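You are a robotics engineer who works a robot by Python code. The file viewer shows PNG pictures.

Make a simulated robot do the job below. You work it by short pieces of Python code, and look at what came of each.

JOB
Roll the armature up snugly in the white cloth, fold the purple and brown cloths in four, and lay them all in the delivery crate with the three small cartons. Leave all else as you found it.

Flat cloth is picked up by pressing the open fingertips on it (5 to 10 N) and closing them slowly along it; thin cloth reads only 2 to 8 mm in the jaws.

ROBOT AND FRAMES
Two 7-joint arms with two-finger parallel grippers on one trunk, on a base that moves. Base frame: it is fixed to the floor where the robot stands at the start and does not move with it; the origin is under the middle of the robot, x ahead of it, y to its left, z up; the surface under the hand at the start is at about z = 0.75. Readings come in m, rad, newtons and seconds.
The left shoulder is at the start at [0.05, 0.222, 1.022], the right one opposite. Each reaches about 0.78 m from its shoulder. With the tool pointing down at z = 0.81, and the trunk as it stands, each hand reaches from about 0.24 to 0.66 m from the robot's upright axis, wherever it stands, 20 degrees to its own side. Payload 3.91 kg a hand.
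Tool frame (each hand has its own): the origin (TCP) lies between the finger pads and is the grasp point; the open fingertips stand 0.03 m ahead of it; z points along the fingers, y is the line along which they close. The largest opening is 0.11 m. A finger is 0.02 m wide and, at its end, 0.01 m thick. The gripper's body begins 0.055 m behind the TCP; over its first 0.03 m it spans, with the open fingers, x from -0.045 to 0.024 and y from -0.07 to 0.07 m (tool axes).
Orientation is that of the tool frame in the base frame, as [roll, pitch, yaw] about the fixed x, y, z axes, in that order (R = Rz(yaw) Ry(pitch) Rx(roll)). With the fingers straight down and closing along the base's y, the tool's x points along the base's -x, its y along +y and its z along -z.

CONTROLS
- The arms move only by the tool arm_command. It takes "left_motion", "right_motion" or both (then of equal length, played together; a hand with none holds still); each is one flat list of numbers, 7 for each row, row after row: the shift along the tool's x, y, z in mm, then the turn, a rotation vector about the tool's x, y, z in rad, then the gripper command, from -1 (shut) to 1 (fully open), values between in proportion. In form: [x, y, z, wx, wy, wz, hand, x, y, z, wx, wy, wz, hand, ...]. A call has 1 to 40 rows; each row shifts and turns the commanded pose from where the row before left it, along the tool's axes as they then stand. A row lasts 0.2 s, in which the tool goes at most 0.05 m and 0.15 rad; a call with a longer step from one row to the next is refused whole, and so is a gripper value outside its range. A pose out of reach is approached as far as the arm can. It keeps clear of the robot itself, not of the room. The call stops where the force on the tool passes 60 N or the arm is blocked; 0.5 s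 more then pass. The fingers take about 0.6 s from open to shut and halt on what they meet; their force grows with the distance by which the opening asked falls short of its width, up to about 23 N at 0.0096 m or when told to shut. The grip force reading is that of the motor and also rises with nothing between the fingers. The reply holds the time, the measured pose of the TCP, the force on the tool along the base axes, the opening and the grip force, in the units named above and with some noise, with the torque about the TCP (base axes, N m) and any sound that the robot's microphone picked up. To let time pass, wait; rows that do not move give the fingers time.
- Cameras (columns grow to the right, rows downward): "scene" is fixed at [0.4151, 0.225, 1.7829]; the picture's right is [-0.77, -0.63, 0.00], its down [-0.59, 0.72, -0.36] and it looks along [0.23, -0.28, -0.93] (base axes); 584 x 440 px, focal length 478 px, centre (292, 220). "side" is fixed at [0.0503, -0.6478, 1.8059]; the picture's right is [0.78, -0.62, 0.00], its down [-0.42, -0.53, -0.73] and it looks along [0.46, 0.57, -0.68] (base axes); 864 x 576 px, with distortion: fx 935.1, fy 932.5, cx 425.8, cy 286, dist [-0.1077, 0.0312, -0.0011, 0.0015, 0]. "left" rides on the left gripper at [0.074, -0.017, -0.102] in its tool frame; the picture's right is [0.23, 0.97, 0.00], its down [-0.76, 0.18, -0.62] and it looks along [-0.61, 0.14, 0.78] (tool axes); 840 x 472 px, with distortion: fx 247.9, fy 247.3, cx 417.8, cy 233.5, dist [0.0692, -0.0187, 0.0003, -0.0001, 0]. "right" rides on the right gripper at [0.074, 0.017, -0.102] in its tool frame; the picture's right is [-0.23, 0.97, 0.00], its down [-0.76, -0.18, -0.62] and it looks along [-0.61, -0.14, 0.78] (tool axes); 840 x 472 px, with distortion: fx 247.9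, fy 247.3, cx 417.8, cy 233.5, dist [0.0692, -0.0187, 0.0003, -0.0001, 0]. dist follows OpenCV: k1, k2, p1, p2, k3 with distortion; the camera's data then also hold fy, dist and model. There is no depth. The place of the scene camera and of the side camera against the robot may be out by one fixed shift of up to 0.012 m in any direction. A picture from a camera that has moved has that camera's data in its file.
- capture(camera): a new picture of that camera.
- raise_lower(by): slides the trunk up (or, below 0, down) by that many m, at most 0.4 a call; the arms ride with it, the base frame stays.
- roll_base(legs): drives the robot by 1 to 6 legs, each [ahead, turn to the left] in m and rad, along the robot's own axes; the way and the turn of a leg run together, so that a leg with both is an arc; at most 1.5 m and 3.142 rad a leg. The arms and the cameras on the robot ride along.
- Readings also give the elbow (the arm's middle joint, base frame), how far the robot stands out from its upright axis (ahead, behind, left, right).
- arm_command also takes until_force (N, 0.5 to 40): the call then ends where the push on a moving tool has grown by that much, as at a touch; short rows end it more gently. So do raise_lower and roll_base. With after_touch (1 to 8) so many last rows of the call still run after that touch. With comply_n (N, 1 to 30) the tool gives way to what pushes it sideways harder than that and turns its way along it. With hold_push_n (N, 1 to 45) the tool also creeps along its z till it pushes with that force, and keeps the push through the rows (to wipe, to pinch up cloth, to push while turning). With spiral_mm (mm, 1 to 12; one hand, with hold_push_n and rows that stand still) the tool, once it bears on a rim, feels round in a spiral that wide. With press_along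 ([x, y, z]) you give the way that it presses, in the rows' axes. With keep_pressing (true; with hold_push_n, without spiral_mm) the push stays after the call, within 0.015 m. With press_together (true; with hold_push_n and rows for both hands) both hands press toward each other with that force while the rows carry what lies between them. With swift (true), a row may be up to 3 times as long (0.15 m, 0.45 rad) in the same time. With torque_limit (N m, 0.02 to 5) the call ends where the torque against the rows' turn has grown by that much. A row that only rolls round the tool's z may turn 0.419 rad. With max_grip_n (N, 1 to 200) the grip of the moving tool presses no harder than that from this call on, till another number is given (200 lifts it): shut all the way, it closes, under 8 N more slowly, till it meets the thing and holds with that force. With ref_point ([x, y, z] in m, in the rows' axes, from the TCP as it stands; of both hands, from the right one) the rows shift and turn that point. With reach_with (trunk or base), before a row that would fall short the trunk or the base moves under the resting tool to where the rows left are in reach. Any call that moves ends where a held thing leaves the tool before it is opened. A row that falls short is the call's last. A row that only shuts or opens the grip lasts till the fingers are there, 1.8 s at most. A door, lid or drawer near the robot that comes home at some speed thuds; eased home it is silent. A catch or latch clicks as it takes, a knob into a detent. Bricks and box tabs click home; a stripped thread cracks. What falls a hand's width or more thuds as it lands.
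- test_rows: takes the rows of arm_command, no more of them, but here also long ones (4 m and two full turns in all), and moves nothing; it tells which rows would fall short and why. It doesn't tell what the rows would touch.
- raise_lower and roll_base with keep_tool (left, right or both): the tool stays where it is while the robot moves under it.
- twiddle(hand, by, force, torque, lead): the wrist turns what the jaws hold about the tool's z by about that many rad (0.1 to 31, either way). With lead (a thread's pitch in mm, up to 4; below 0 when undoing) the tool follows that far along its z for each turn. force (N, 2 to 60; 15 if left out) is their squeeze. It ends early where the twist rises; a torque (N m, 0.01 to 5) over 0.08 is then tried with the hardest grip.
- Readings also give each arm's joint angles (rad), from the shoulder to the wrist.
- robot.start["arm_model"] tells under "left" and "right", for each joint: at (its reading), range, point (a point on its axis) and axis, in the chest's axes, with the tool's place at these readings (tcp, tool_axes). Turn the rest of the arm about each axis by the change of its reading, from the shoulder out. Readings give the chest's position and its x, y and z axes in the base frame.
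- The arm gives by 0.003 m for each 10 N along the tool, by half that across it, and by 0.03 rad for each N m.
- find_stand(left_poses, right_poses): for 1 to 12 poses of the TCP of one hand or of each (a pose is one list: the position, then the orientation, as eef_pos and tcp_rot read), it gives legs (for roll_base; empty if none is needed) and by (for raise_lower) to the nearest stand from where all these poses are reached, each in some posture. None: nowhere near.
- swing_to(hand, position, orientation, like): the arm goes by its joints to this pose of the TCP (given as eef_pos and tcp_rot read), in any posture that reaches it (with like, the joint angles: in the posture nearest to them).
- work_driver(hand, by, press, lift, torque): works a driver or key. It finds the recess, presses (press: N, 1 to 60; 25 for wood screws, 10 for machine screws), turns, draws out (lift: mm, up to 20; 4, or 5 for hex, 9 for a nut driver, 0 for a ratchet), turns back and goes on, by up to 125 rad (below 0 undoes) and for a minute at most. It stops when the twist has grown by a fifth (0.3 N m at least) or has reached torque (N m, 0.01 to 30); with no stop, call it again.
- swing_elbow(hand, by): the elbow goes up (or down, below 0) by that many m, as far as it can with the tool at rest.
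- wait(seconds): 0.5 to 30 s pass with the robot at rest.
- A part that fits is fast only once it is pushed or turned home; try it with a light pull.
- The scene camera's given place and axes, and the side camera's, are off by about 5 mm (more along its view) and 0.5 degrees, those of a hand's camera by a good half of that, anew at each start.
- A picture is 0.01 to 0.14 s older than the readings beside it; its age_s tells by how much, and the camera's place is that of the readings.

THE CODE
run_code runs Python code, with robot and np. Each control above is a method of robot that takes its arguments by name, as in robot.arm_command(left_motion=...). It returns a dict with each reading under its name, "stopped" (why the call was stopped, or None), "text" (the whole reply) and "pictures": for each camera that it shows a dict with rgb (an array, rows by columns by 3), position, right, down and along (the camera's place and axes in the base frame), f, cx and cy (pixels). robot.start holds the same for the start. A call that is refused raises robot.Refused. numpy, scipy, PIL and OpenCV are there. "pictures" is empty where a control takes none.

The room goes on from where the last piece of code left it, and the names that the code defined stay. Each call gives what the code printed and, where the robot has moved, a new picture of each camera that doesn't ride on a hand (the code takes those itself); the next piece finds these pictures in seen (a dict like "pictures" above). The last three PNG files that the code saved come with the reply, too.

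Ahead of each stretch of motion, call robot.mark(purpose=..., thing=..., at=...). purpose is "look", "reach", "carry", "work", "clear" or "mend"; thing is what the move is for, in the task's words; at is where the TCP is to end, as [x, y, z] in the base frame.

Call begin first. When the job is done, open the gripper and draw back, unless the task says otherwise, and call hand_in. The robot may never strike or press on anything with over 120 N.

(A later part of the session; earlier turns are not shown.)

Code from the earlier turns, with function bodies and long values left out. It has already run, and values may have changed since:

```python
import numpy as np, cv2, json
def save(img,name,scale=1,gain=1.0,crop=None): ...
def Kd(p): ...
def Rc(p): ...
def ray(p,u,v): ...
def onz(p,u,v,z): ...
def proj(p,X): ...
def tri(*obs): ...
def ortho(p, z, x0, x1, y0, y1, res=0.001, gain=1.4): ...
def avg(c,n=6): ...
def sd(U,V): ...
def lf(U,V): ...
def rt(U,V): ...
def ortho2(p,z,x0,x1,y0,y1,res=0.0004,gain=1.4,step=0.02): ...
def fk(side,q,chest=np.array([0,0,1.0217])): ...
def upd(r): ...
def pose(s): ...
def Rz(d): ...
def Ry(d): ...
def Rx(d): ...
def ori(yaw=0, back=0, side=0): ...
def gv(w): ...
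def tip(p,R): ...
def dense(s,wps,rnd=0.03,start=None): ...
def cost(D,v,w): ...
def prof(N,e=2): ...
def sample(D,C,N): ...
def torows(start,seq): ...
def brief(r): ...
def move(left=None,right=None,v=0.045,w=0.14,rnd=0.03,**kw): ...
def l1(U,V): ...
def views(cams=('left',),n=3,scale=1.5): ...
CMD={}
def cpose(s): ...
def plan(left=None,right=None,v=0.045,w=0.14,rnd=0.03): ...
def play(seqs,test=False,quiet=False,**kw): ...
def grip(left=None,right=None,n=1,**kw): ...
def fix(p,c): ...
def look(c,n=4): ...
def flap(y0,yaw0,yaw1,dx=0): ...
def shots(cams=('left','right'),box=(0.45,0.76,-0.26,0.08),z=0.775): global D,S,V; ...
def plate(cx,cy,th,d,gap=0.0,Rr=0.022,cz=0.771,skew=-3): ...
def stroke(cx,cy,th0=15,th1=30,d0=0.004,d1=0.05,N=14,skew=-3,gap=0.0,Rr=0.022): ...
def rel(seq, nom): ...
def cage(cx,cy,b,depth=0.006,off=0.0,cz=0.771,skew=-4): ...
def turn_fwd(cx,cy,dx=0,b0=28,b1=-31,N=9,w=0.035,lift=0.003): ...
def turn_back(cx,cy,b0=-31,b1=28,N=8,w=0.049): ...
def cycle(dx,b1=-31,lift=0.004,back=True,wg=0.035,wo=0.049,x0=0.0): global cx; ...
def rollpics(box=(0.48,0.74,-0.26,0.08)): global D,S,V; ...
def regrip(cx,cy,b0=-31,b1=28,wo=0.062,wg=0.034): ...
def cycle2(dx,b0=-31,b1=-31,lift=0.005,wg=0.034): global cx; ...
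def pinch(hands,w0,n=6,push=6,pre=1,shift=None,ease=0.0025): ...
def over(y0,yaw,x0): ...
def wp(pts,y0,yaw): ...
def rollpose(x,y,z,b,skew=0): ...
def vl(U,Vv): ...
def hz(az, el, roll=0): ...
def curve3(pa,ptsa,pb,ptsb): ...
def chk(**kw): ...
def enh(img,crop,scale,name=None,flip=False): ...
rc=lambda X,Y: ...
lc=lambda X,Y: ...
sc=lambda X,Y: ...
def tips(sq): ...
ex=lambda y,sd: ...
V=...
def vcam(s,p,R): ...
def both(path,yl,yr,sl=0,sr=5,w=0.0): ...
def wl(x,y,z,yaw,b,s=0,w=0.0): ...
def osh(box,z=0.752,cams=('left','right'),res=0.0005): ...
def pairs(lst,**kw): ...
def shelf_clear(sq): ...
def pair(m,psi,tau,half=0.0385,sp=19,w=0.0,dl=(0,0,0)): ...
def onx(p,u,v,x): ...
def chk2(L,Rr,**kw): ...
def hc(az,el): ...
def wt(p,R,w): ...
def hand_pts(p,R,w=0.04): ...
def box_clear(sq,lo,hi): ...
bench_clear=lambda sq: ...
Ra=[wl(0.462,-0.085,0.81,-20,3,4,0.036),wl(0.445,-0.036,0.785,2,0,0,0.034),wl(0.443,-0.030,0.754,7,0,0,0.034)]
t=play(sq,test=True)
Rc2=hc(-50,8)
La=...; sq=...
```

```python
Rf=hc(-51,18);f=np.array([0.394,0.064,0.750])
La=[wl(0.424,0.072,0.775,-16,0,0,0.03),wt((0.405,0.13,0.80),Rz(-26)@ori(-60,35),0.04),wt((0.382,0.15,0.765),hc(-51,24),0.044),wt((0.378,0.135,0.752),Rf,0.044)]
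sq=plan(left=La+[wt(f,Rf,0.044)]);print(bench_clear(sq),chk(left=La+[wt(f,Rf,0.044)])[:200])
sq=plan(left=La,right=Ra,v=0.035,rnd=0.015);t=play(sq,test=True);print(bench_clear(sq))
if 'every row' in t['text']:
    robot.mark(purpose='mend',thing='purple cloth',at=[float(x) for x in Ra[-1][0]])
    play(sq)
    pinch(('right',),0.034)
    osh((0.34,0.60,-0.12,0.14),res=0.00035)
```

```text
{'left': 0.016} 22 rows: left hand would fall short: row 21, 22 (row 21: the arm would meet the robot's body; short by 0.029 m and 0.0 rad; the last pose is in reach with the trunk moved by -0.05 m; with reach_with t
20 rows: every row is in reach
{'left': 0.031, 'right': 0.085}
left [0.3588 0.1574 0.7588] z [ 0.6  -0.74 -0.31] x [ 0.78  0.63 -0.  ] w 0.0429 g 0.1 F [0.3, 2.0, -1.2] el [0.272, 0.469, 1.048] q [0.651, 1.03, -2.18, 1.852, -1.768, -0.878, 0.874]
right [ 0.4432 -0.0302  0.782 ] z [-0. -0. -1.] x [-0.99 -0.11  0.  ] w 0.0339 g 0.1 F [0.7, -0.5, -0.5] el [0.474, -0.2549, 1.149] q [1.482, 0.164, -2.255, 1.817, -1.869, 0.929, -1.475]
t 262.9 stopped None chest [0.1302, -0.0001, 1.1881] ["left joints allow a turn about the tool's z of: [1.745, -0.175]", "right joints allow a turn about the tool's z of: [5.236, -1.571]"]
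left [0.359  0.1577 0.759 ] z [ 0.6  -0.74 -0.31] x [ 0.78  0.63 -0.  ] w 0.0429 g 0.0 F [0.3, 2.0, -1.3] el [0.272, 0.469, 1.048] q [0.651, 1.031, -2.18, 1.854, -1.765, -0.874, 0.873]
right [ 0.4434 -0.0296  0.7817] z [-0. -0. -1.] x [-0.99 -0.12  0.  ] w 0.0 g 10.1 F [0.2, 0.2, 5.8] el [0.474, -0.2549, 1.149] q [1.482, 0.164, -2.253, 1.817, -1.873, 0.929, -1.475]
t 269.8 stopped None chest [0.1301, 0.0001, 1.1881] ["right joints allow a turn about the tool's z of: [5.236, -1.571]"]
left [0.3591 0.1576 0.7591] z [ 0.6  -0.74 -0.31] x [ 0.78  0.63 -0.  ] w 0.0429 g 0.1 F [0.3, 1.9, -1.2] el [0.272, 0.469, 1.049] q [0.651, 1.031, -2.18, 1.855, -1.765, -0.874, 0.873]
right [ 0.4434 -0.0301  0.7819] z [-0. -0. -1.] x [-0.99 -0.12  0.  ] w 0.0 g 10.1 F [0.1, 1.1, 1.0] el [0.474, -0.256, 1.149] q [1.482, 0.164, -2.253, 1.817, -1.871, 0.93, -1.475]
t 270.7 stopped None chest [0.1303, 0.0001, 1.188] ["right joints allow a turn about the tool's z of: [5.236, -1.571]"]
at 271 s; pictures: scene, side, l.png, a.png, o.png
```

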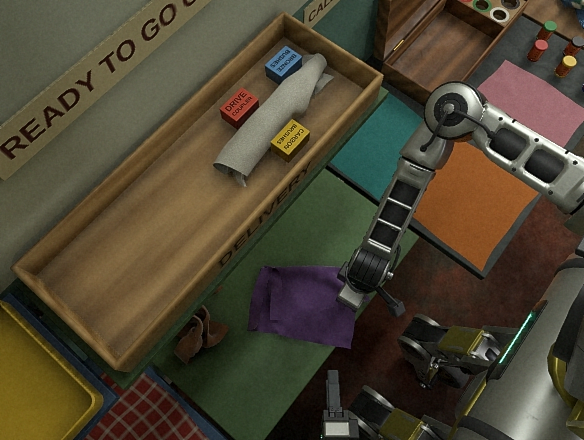

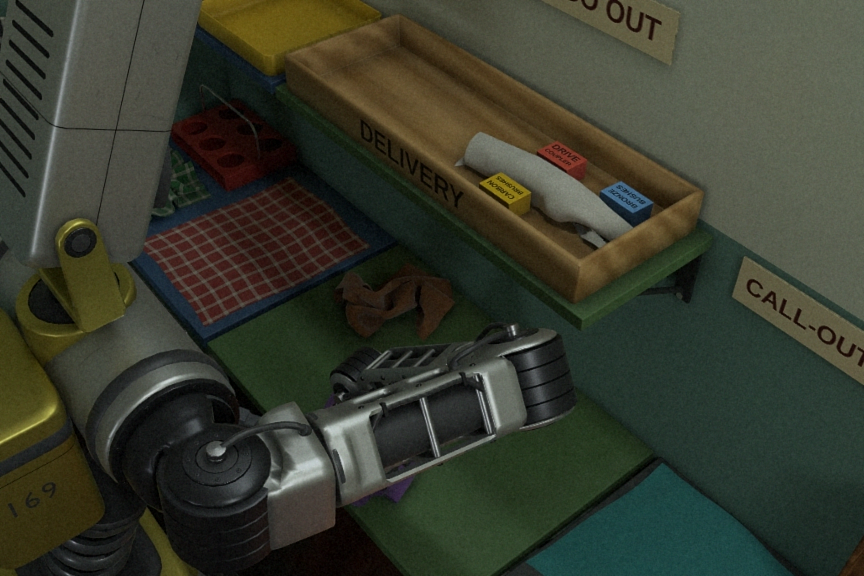

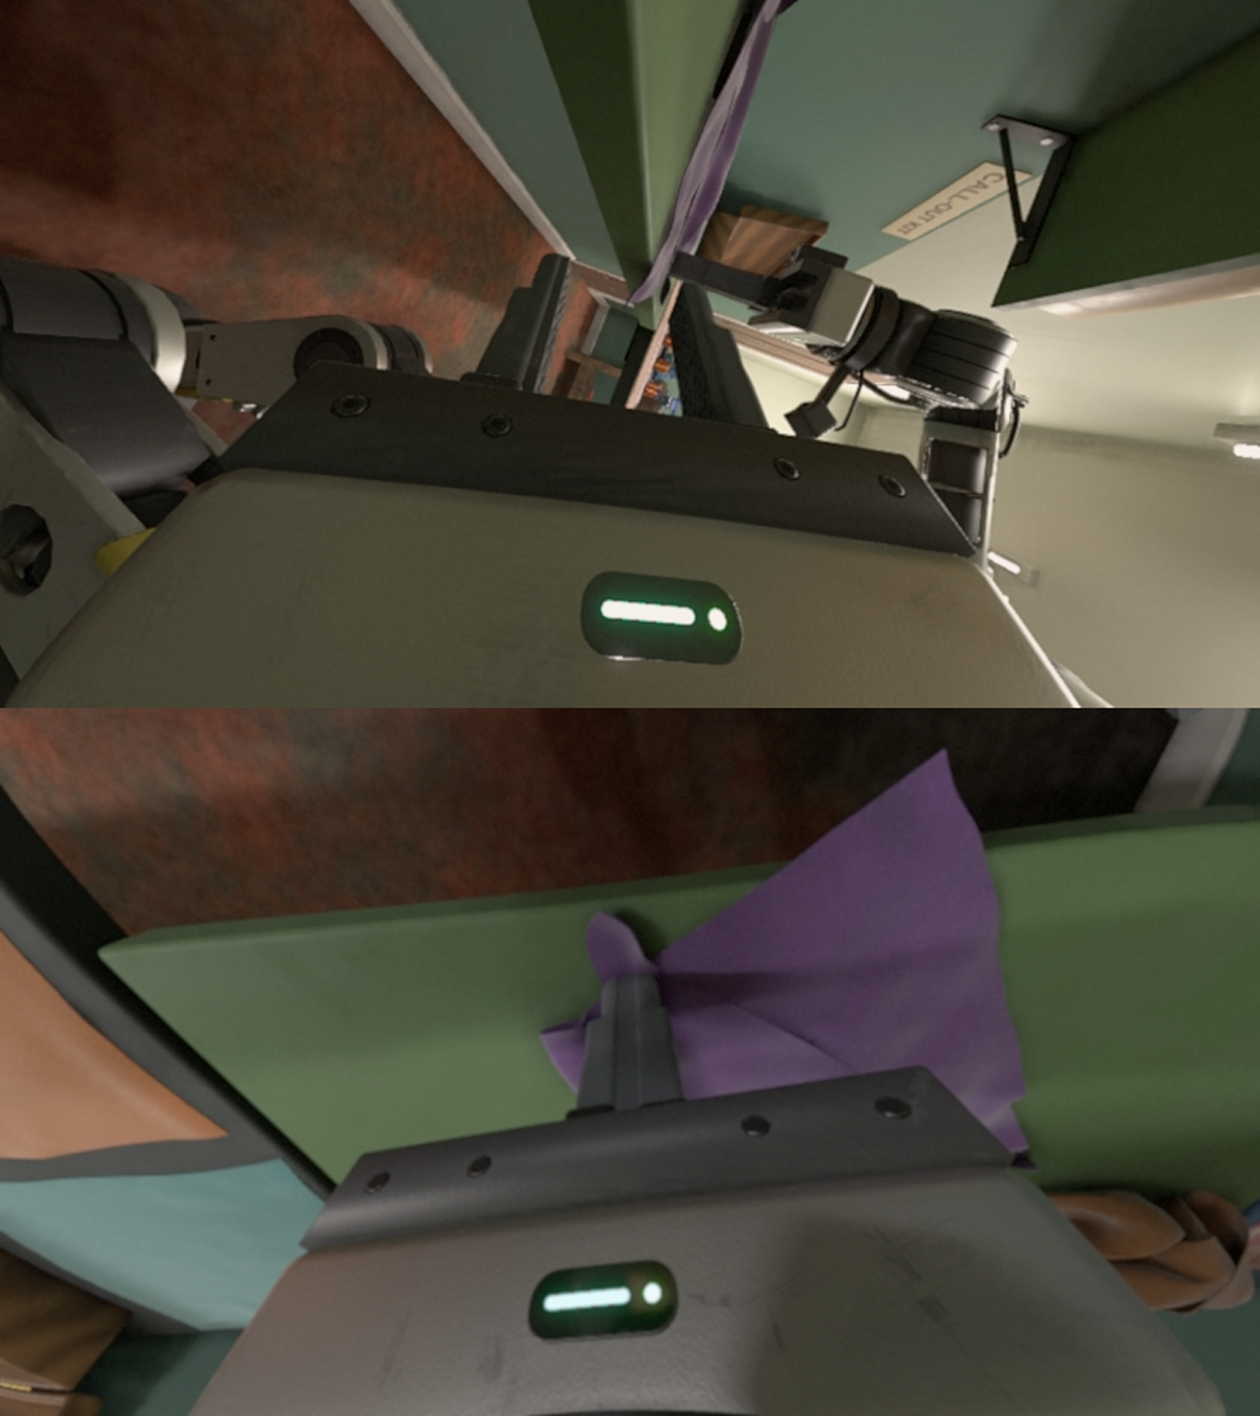

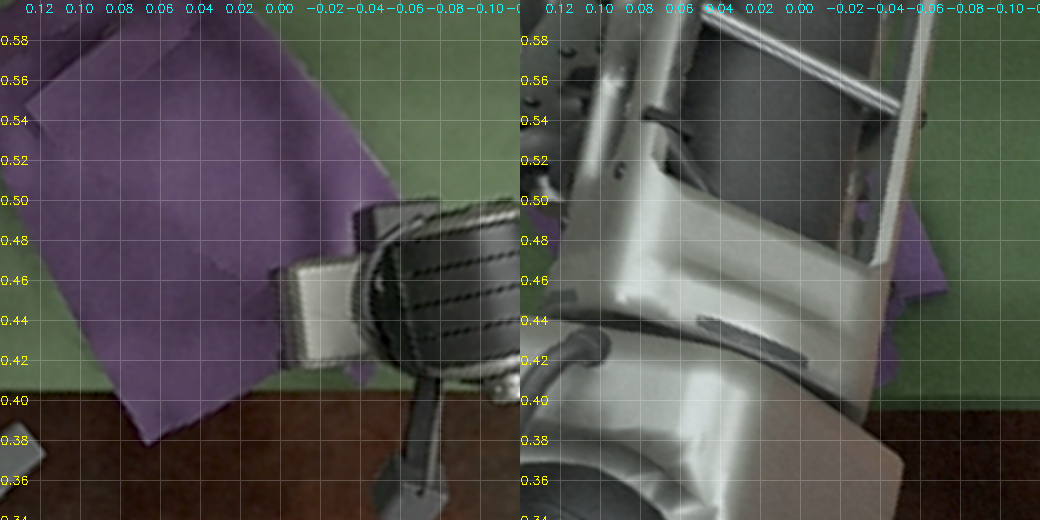

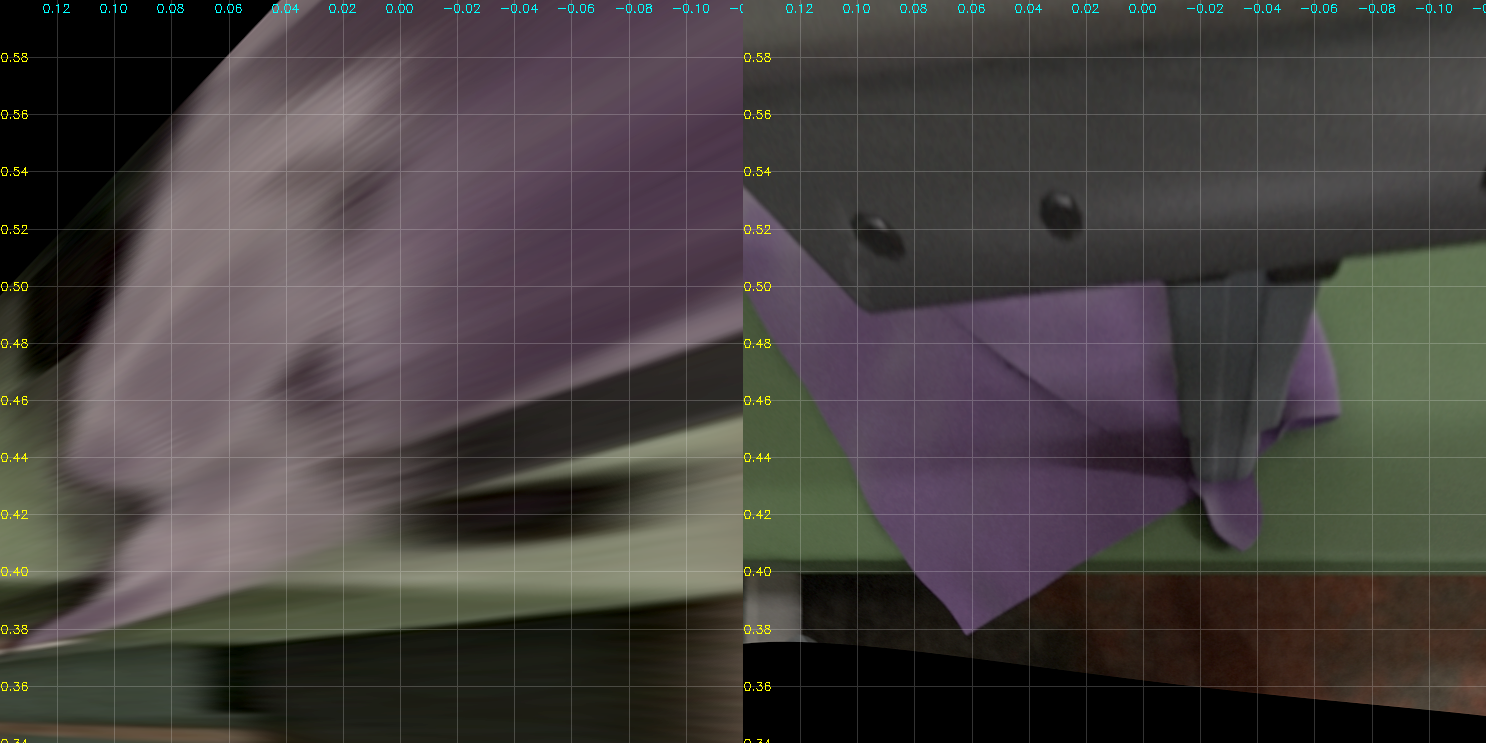

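```python
CMD.pop('right',None)
robot.mark(purpose='mend',thing='purple cloth',at=[0.443,-0.03,0.80])
play({'right':[wl(0.443,-0.030,0.760,7,0,0,0.0),wl(0.443,-0.030,0.768,7,0,0,0.025),wl(0.443,-0.030,0.770,7,0,0,0.044)]})
osh((0.34,0.60,-0.12,0.14),res=0.00035)
save(V['right']['rgb'],'r.png',5,1.5,crop=(330,90,530,280))
```

```text
left [0.3592 0.1577 0.7591] z [ 0.6  -0.74 -0.31] x [ 0.78  0.63 -0.  ] w 0.0429 g 0.0 F [0.2, 2.0, -1.2] el [0.272, 0.469, 1.049] q [0.651, 1.033, -2.18, 1.855, -1.765, -0.874, 0.873]
right [ 0.4429 -0.0301  0.7988] z [-0.  0. -1.] x [-0.99 -0.12 -0.  ] w 0.0438 g 0.1 F [-1.1, -2.0, -3.7] el [0.475, -0.26, 1.161] q [1.52, 0.18, -2.234, 1.864, -1.854, 0.949, -1.471]
t 271.7 stopped None chest [0.1304, 0.0, 1.188] ["right joints allow a turn about the tool's z of: [5.236, -1.571]"]
at 272 s; pictures: scene, side, a.png, o.png, r.png
```

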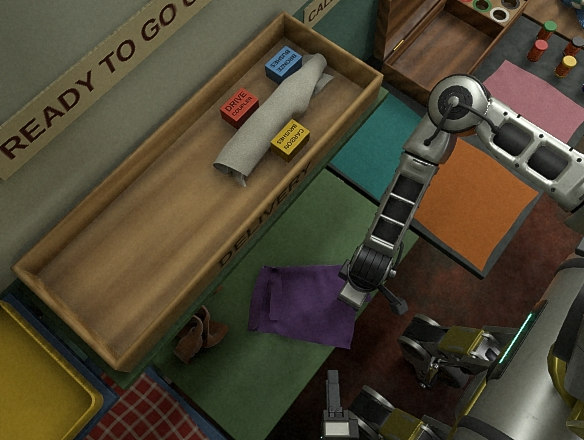

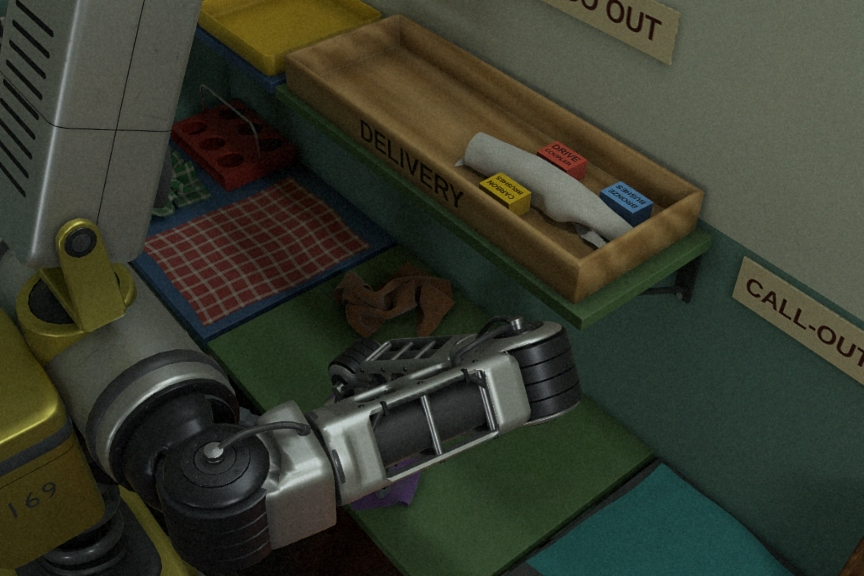

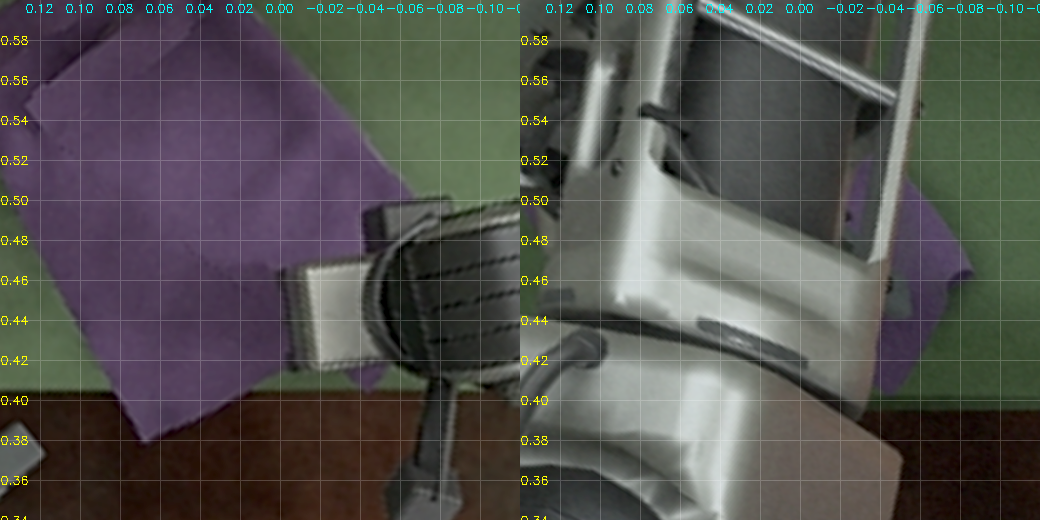

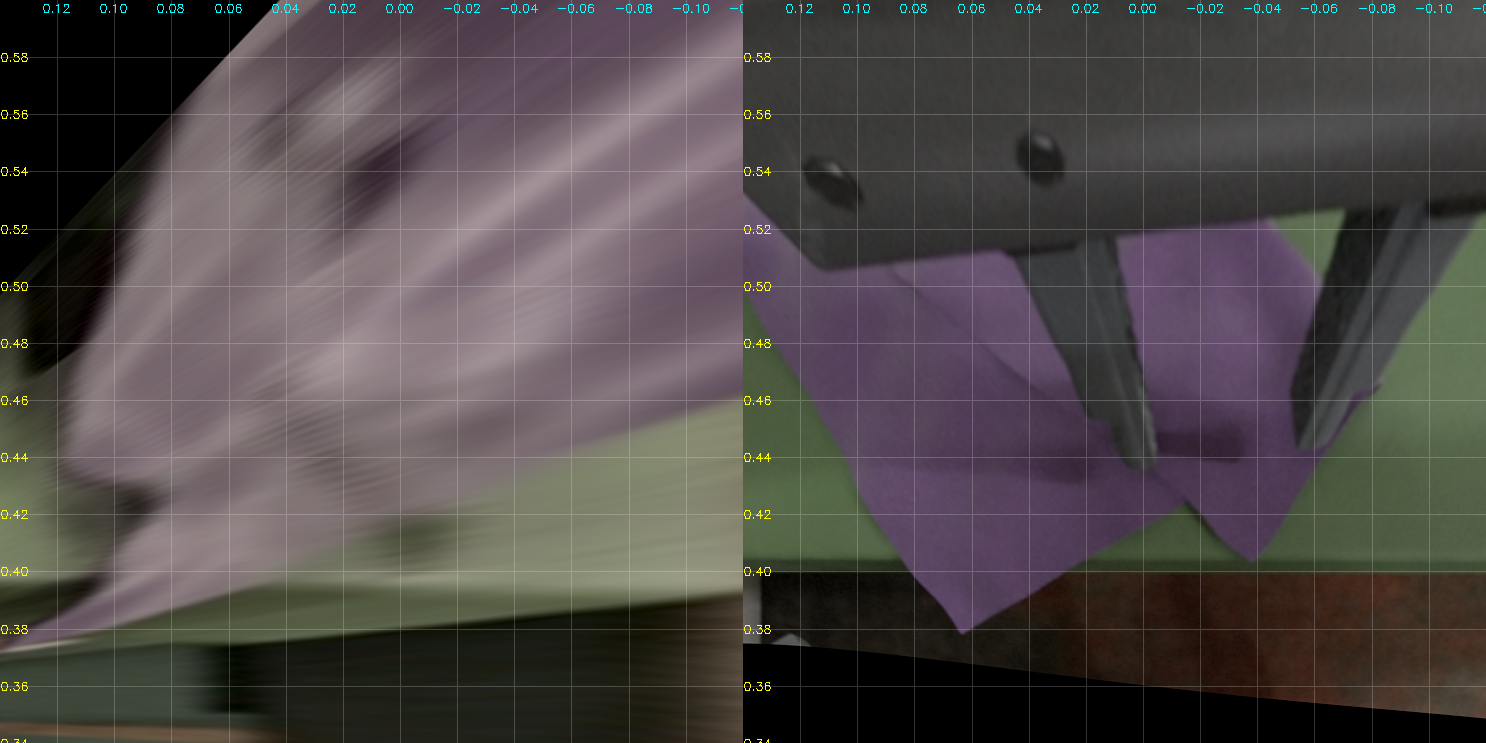

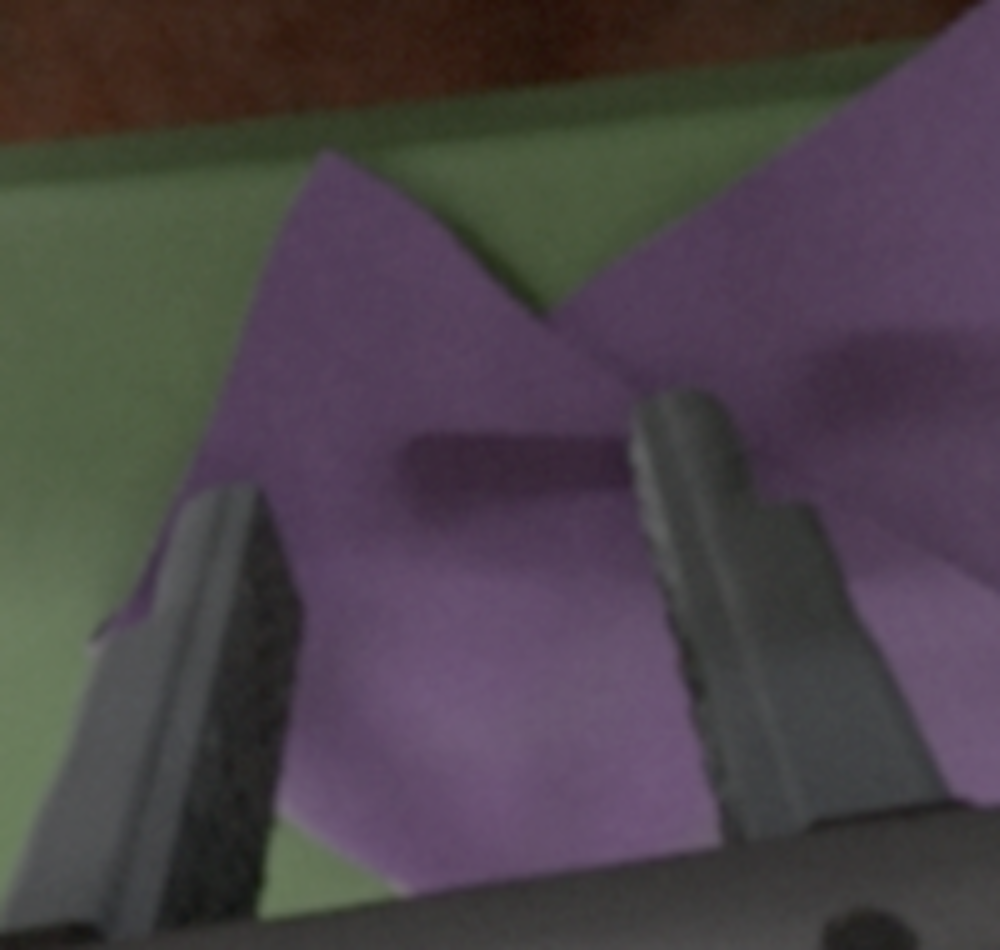

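```python
robot.mark(purpose='mend',thing='purple cloth',at=[0.447,-0.028,0.782])
play({'right':[wl(0.446,-0.028,0.760,9,0,0,0.046),wl(0.447,-0.028,0.7525,9,0,0,0.046),wl(0.447,-0.028,0.7515,9,0,0,0.046)]})
pinch(('right',),0.046,n=8,push=8)
osh((0.34,0.60,-0.12,0.14),res=0.00035)
save(V['right']['rgb'],'r.png',5,1.5,crop=(330,90,530,280))
```

```text
left [0.359  0.1576 0.7589] z [ 0.6  -0.74 -0.31] x [ 0.78  0.63 -0.  ] w 0.0429 g 0.0 F [0.7, 1.6, -1.1] el [0.272, 0.469, 1.048] q [0.651, 1.031, -2.18, 1.854, -1.765, -0.876, 0.873]
right [ 0.447  -0.0281  0.7816] z [ 0. -0. -1.] x [-0.99 -0.16  0.  ] w 0.0458 g 0.1 F [-2.3, -1.0, 4.2] el [0.474, -0.254, 1.149] q [1.482, 0.159, -2.251, 1.803, -1.866, 0.929, -1.524]
t 273.0 stopped None chest [0.1301, 0.0, 1.1881] ["right joints allow a turn about the tool's z of: [5.411, -1.571]"]
left [0.3589 0.1576 0.7591] z [ 0.6  -0.74 -0.31] x [ 0.78  0.63 -0.  ] w 0.0429 g 0.1 F [0.8, 1.5, -1.2] el [0.272, 0.469, 1.048] q [0.651, 1.031, -2.18, 1.854, -1.765, -0.874, 0.873]
right [ 0.4472 -0.0273  0.7816] z [ 0.   -0.01 -1.  ] x [-0.99 -0.16 -0.  ] w 0.0035 g 6.0 F [-1.5, -0.6, 8.1] el [0.475, -0.252, 1.149] q [1.482, 0.152, -2.251, 1.799, -1.868, 0.934, -1.524]
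t 280.7 stopped None chest [0.1299, 0.0, 1.1881] ["right joints allow a turn about the tool's z of: [5.411, -1.571]"]
left [0.3591 0.1576 0.7591] z [ 0.6  -0.74 -0.31] x [ 0.78  0.63 -0.  ] w 0.0429 g 0.1 F [0.6, 1.6, -0.5] el [0.272, 0.469, 1.049] q [0.651, 1.033, -2.18, 1.855, -1.765, -0.874, 0.873]
right [ 0.4471 -0.0274  0.7818] z [ 0.   -0.01 -1.  ] x [-0.99 -0.16 -0.  ] w 0.0035 g 5.1 F [0.6, -0.3, 0.5] el [0.475, -0.252, 1.149] q [1.482, 0.152, -2.251, 1.801, -1.866, 0.934, -1.524]
t 281.4 stopped None chest [0.1304, 0.0001, 1.1879] ["right joints allow a turn about the tool's z of: [5.411, -1.571]"]
at 281 s; pictures: scene, side, a.png, o.png, r.png
```

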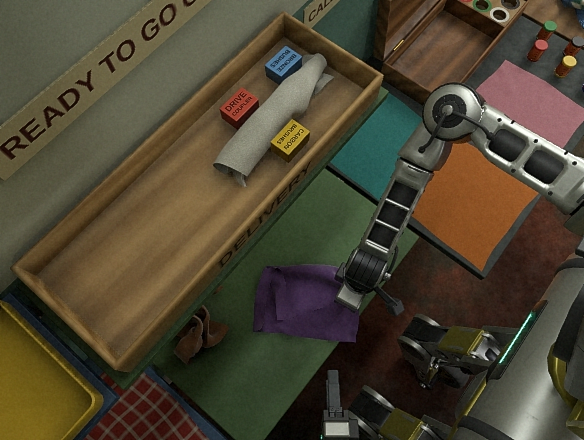

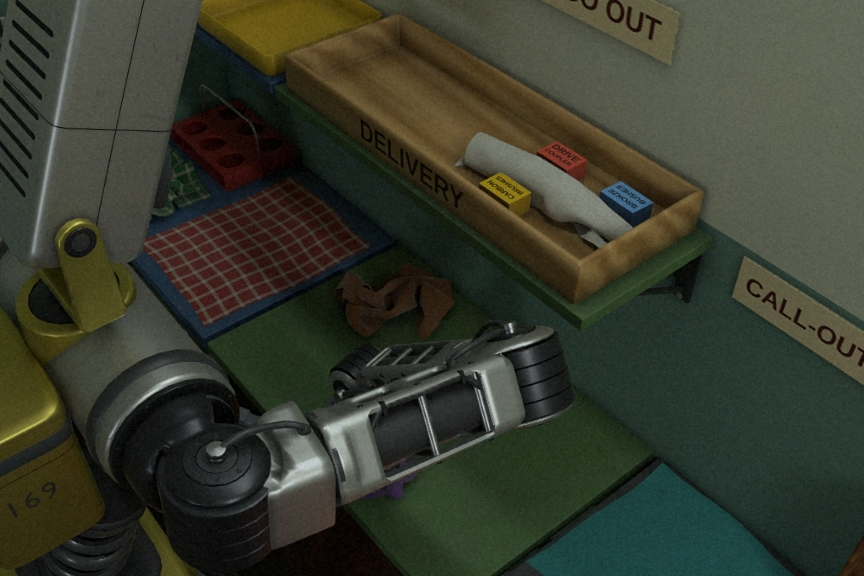

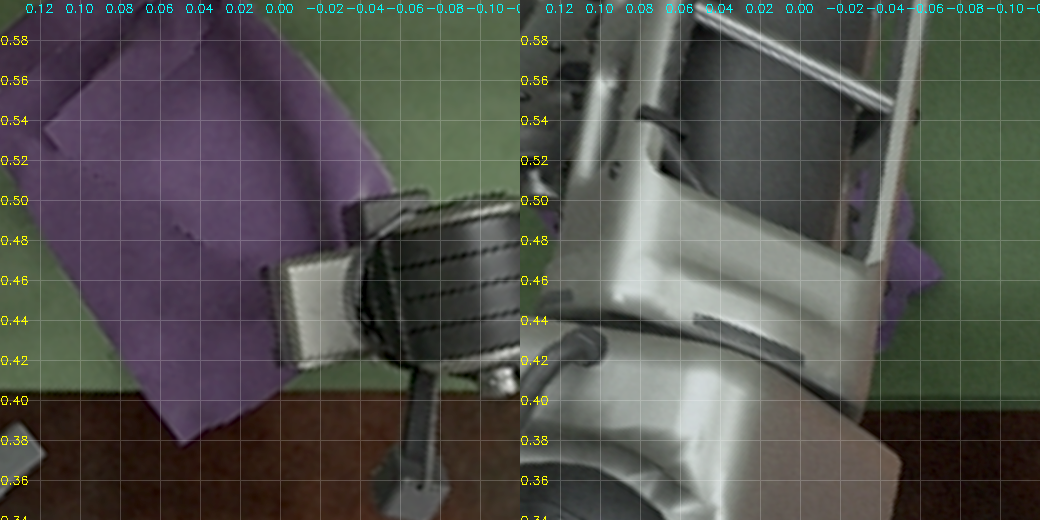

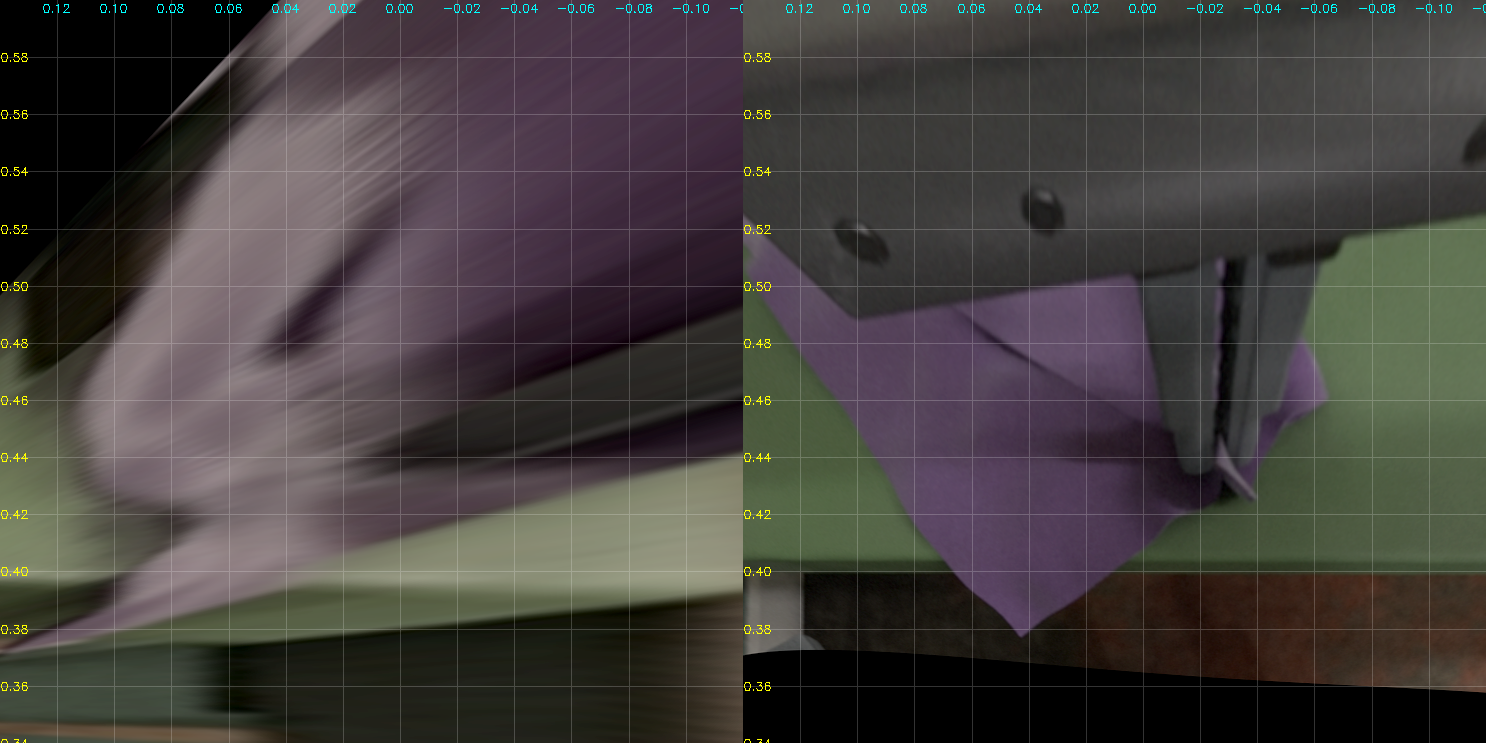

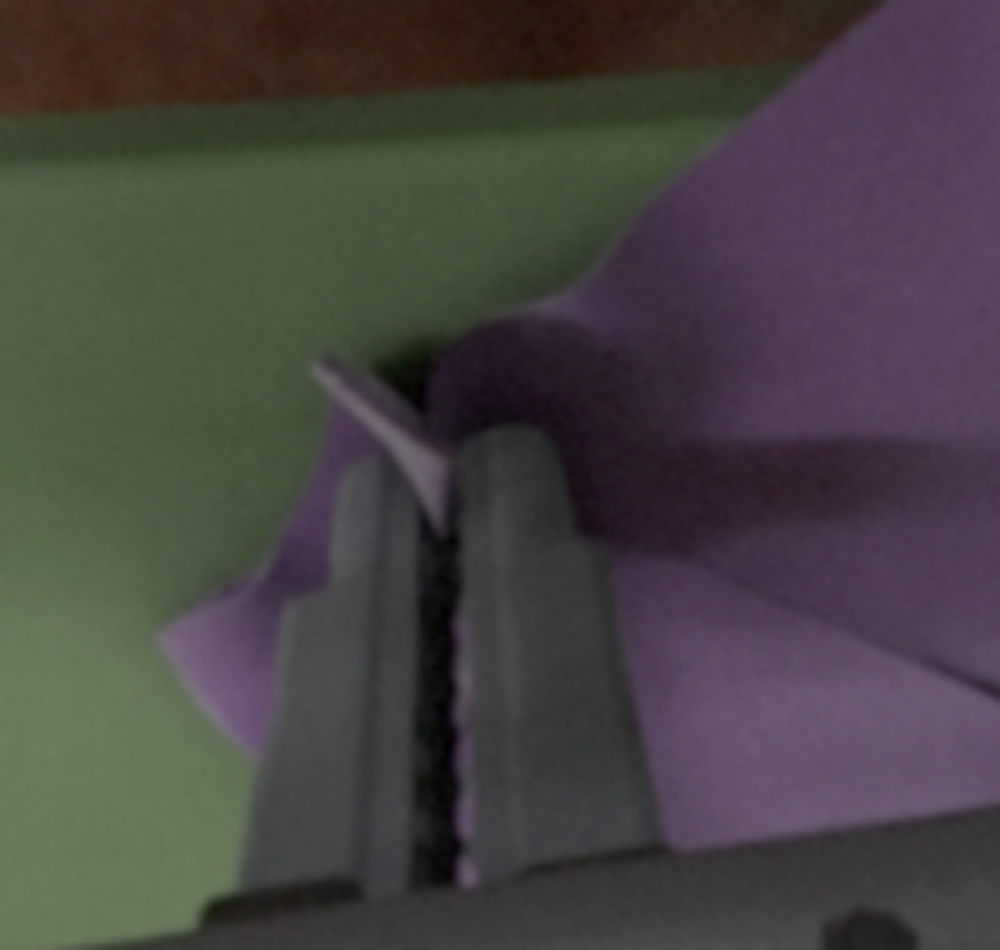

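```python
CMD.pop('right',None)
p,R=pose('right')
robot.mark(purpose='mend',thing='purple cloth',at=[0.445,-0.02,0.80])
r=play({'right':[(p+[0,0,0.002],R,0.0),(p+[0,0,0.002],R,0.0),(p+[0,0,0.002],R,0.0)]})
if r['right_gripper_force']>15:
    move(right=[wl(0.442,-0.018,0.775,5,0,0,0.0)],v=0.015)
osh((0.34,0.60,-0.12,0.14),res=0.00035)
save(V['right']['rgb'],'r.png',4,1.5,crop=(320,40,600,280))
```

```text
left [0.3592 0.1577 0.7591] z [ 0.6  -0.74 -0.31] x [ 0.78  0.63 -0.  ] w 0.0429 g 0.0 F [0.6, 1.6, -0.5] el [0.272, 0.469, 1.049] q [0.651, 1.033, -2.18, 1.855, -1.765, -0.874, 0.873]
right [ 0.4466 -0.0277  0.783 ] z [ 0.   -0.01 -1.  ] x [-0.99 -0.16  0.  ] w 0.0032 g 5.2 F [0.1, -1.1, -1.4] el [0.475, -0.253, 1.15] q [1.485, 0.154, -2.25, 1.806, -1.862, 0.937, -1.524]
t 282.1 stopped None chest [0.1304, 0.0, 1.188] ["right joints allow a turn about the tool's z of: [5.411, -1.571]"]
at 282 s; pictures: scene, side, a.png, o.png, r.png
```

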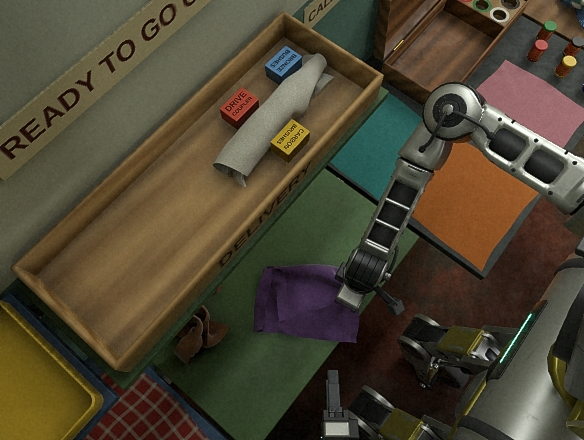

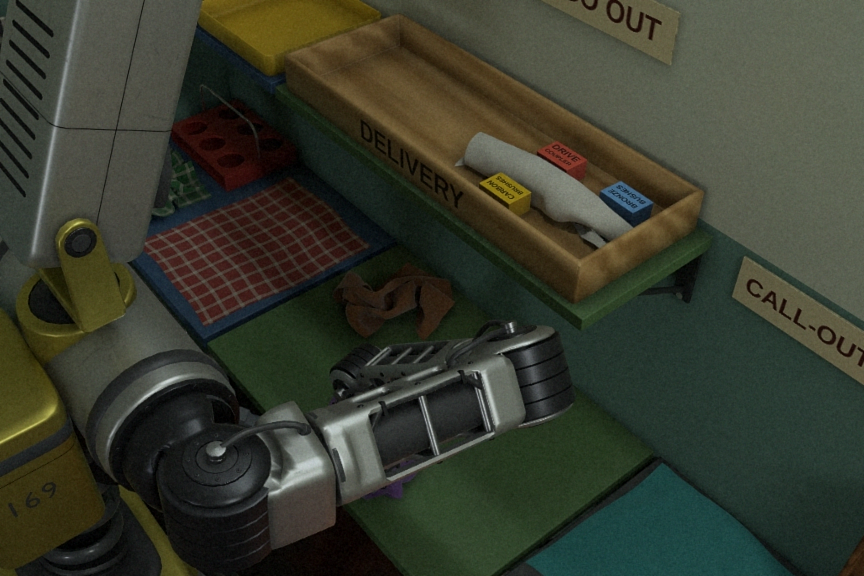

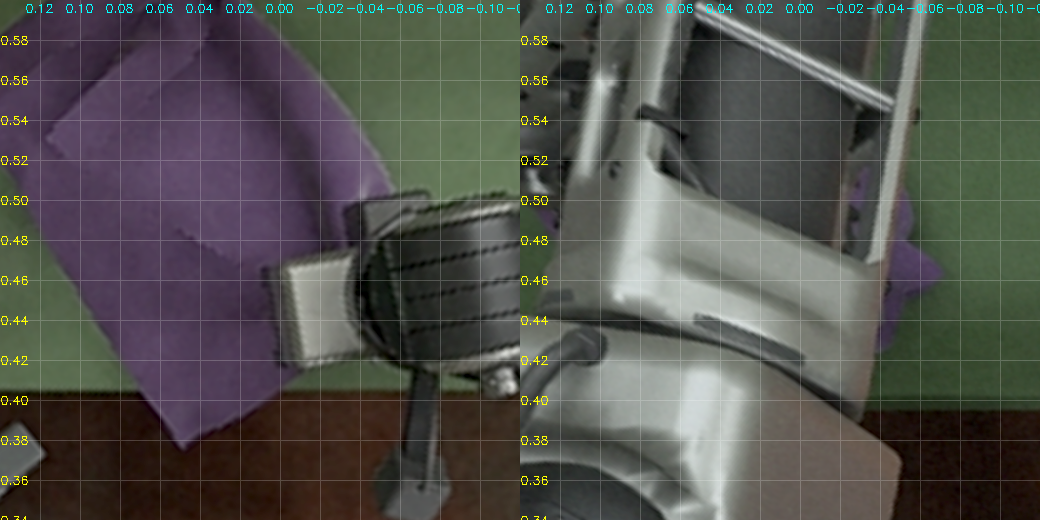

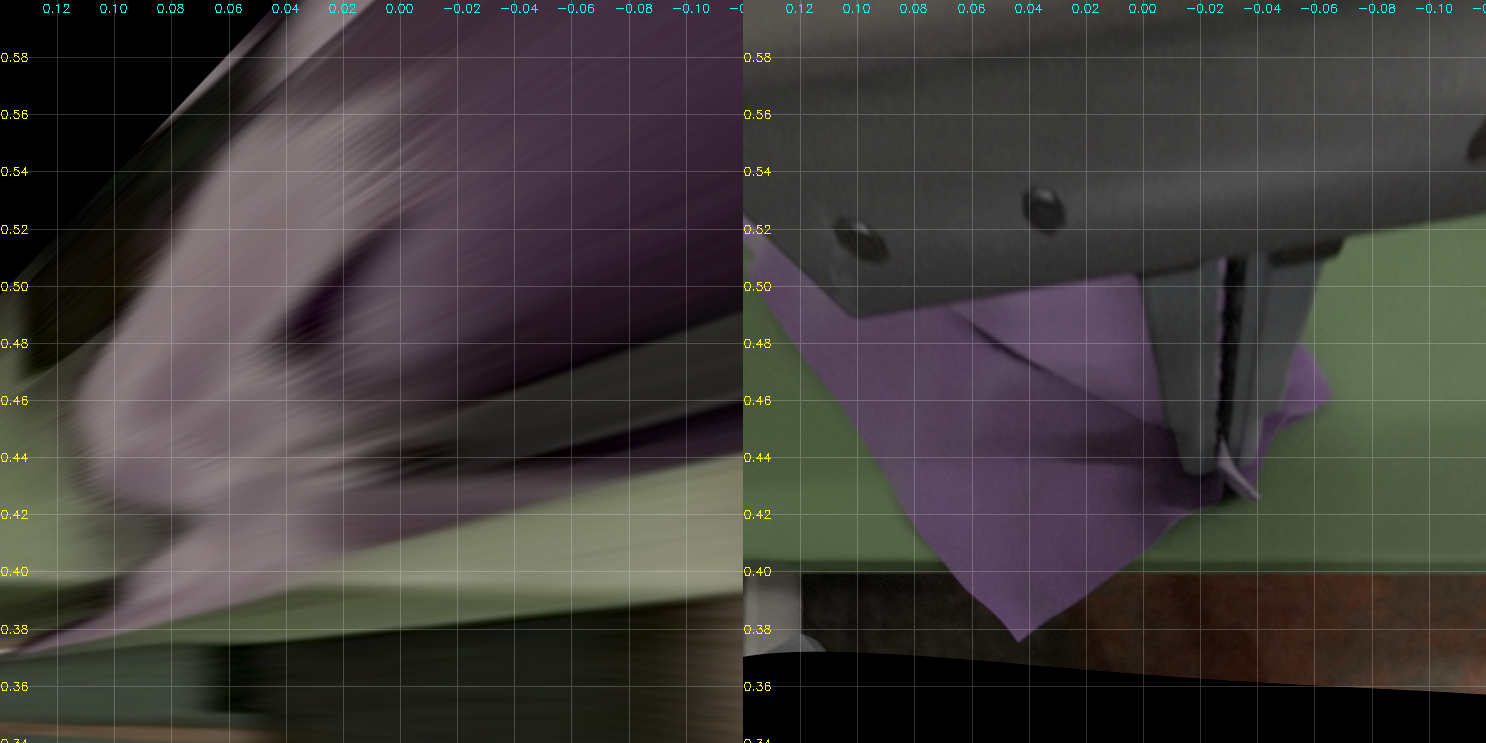

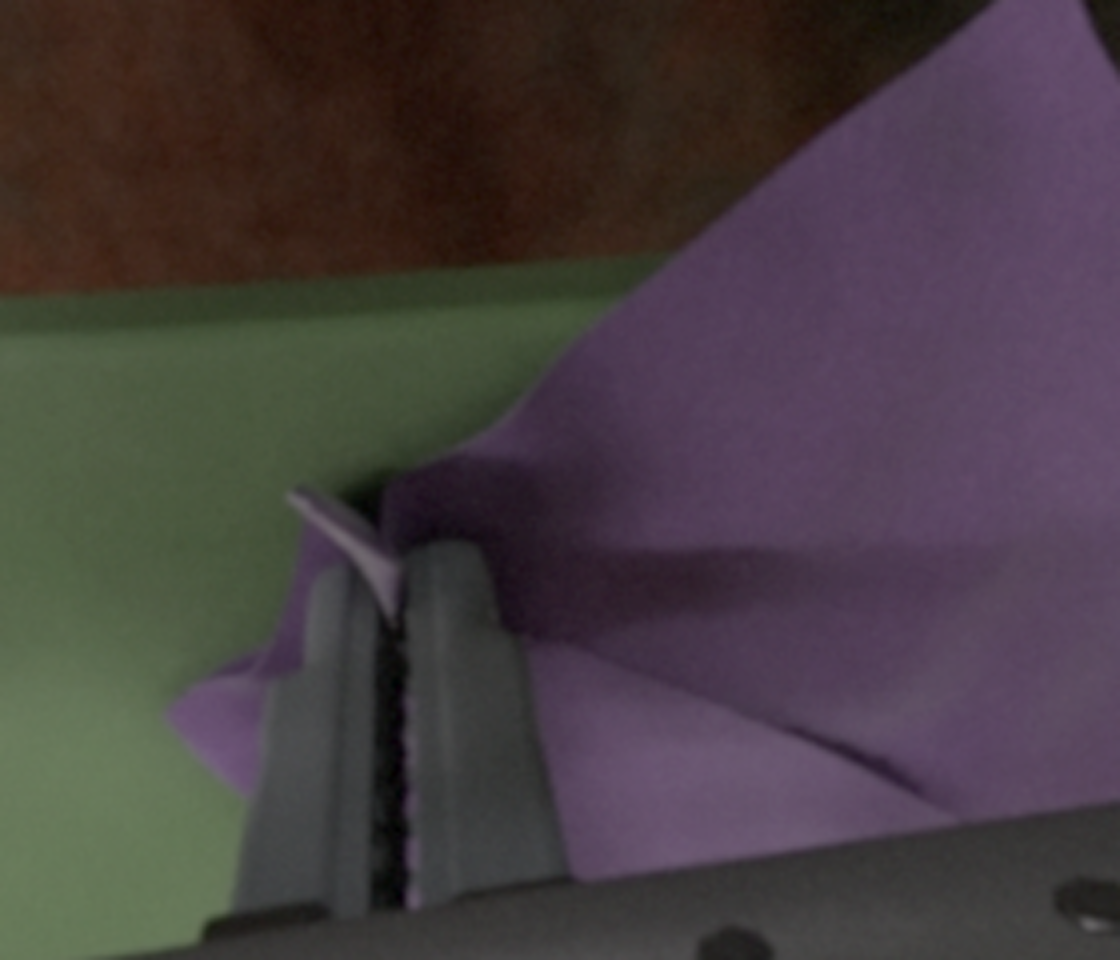

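```python
robot.mark(purpose='mend',thing='purple cloth',at=[0.444,-0.02,0.80])
move(right=[wl(0.444,-0.020,0.770,7,0,0,0.0)],v=0.012)
osh((0.34,0.60,-0.12,0.14),res=0.00035)
save(V['right']['rgb'],'r.png',4,1.5,crop=(320,40,600,280))
save(V['left']['rgb'][::-1,::-1].transpose(1,0,2)[::1,::-1].copy(),'l.png',4,1.5,crop=(0,300,260,480))
```

```text
left [0.3592 0.1577 0.759 ] z [ 0.6  -0.74 -0.31] x [ 0.78  0.63 -0.  ] w 0.0429 g 0.0 F [0.6, 1.7, -0.5] el [0.272, 0.469, 1.049] q [0.651, 1.031, -2.18, 1.855, -1.765, -0.874, 0.873]
right [ 0.4442 -0.0206  0.7995] z [ 0.  0. -1.] x [-0.99 -0.12 -0.  ] w 0.0032 g 5.1 F [-0.5, -2.0, -1.2] el [0.476, -0.253, 1.158] q [1.511, 0.157, -2.218, 1.841, -1.845, 0.962, -1.466]
t 283.1 stopped None chest [0.1304, 0.0, 1.188] ["right joints allow a turn about the tool's z of: [5.236, -1.571]"]
at 283 s; pictures: scene, side, o.png, r.png, l.png
```

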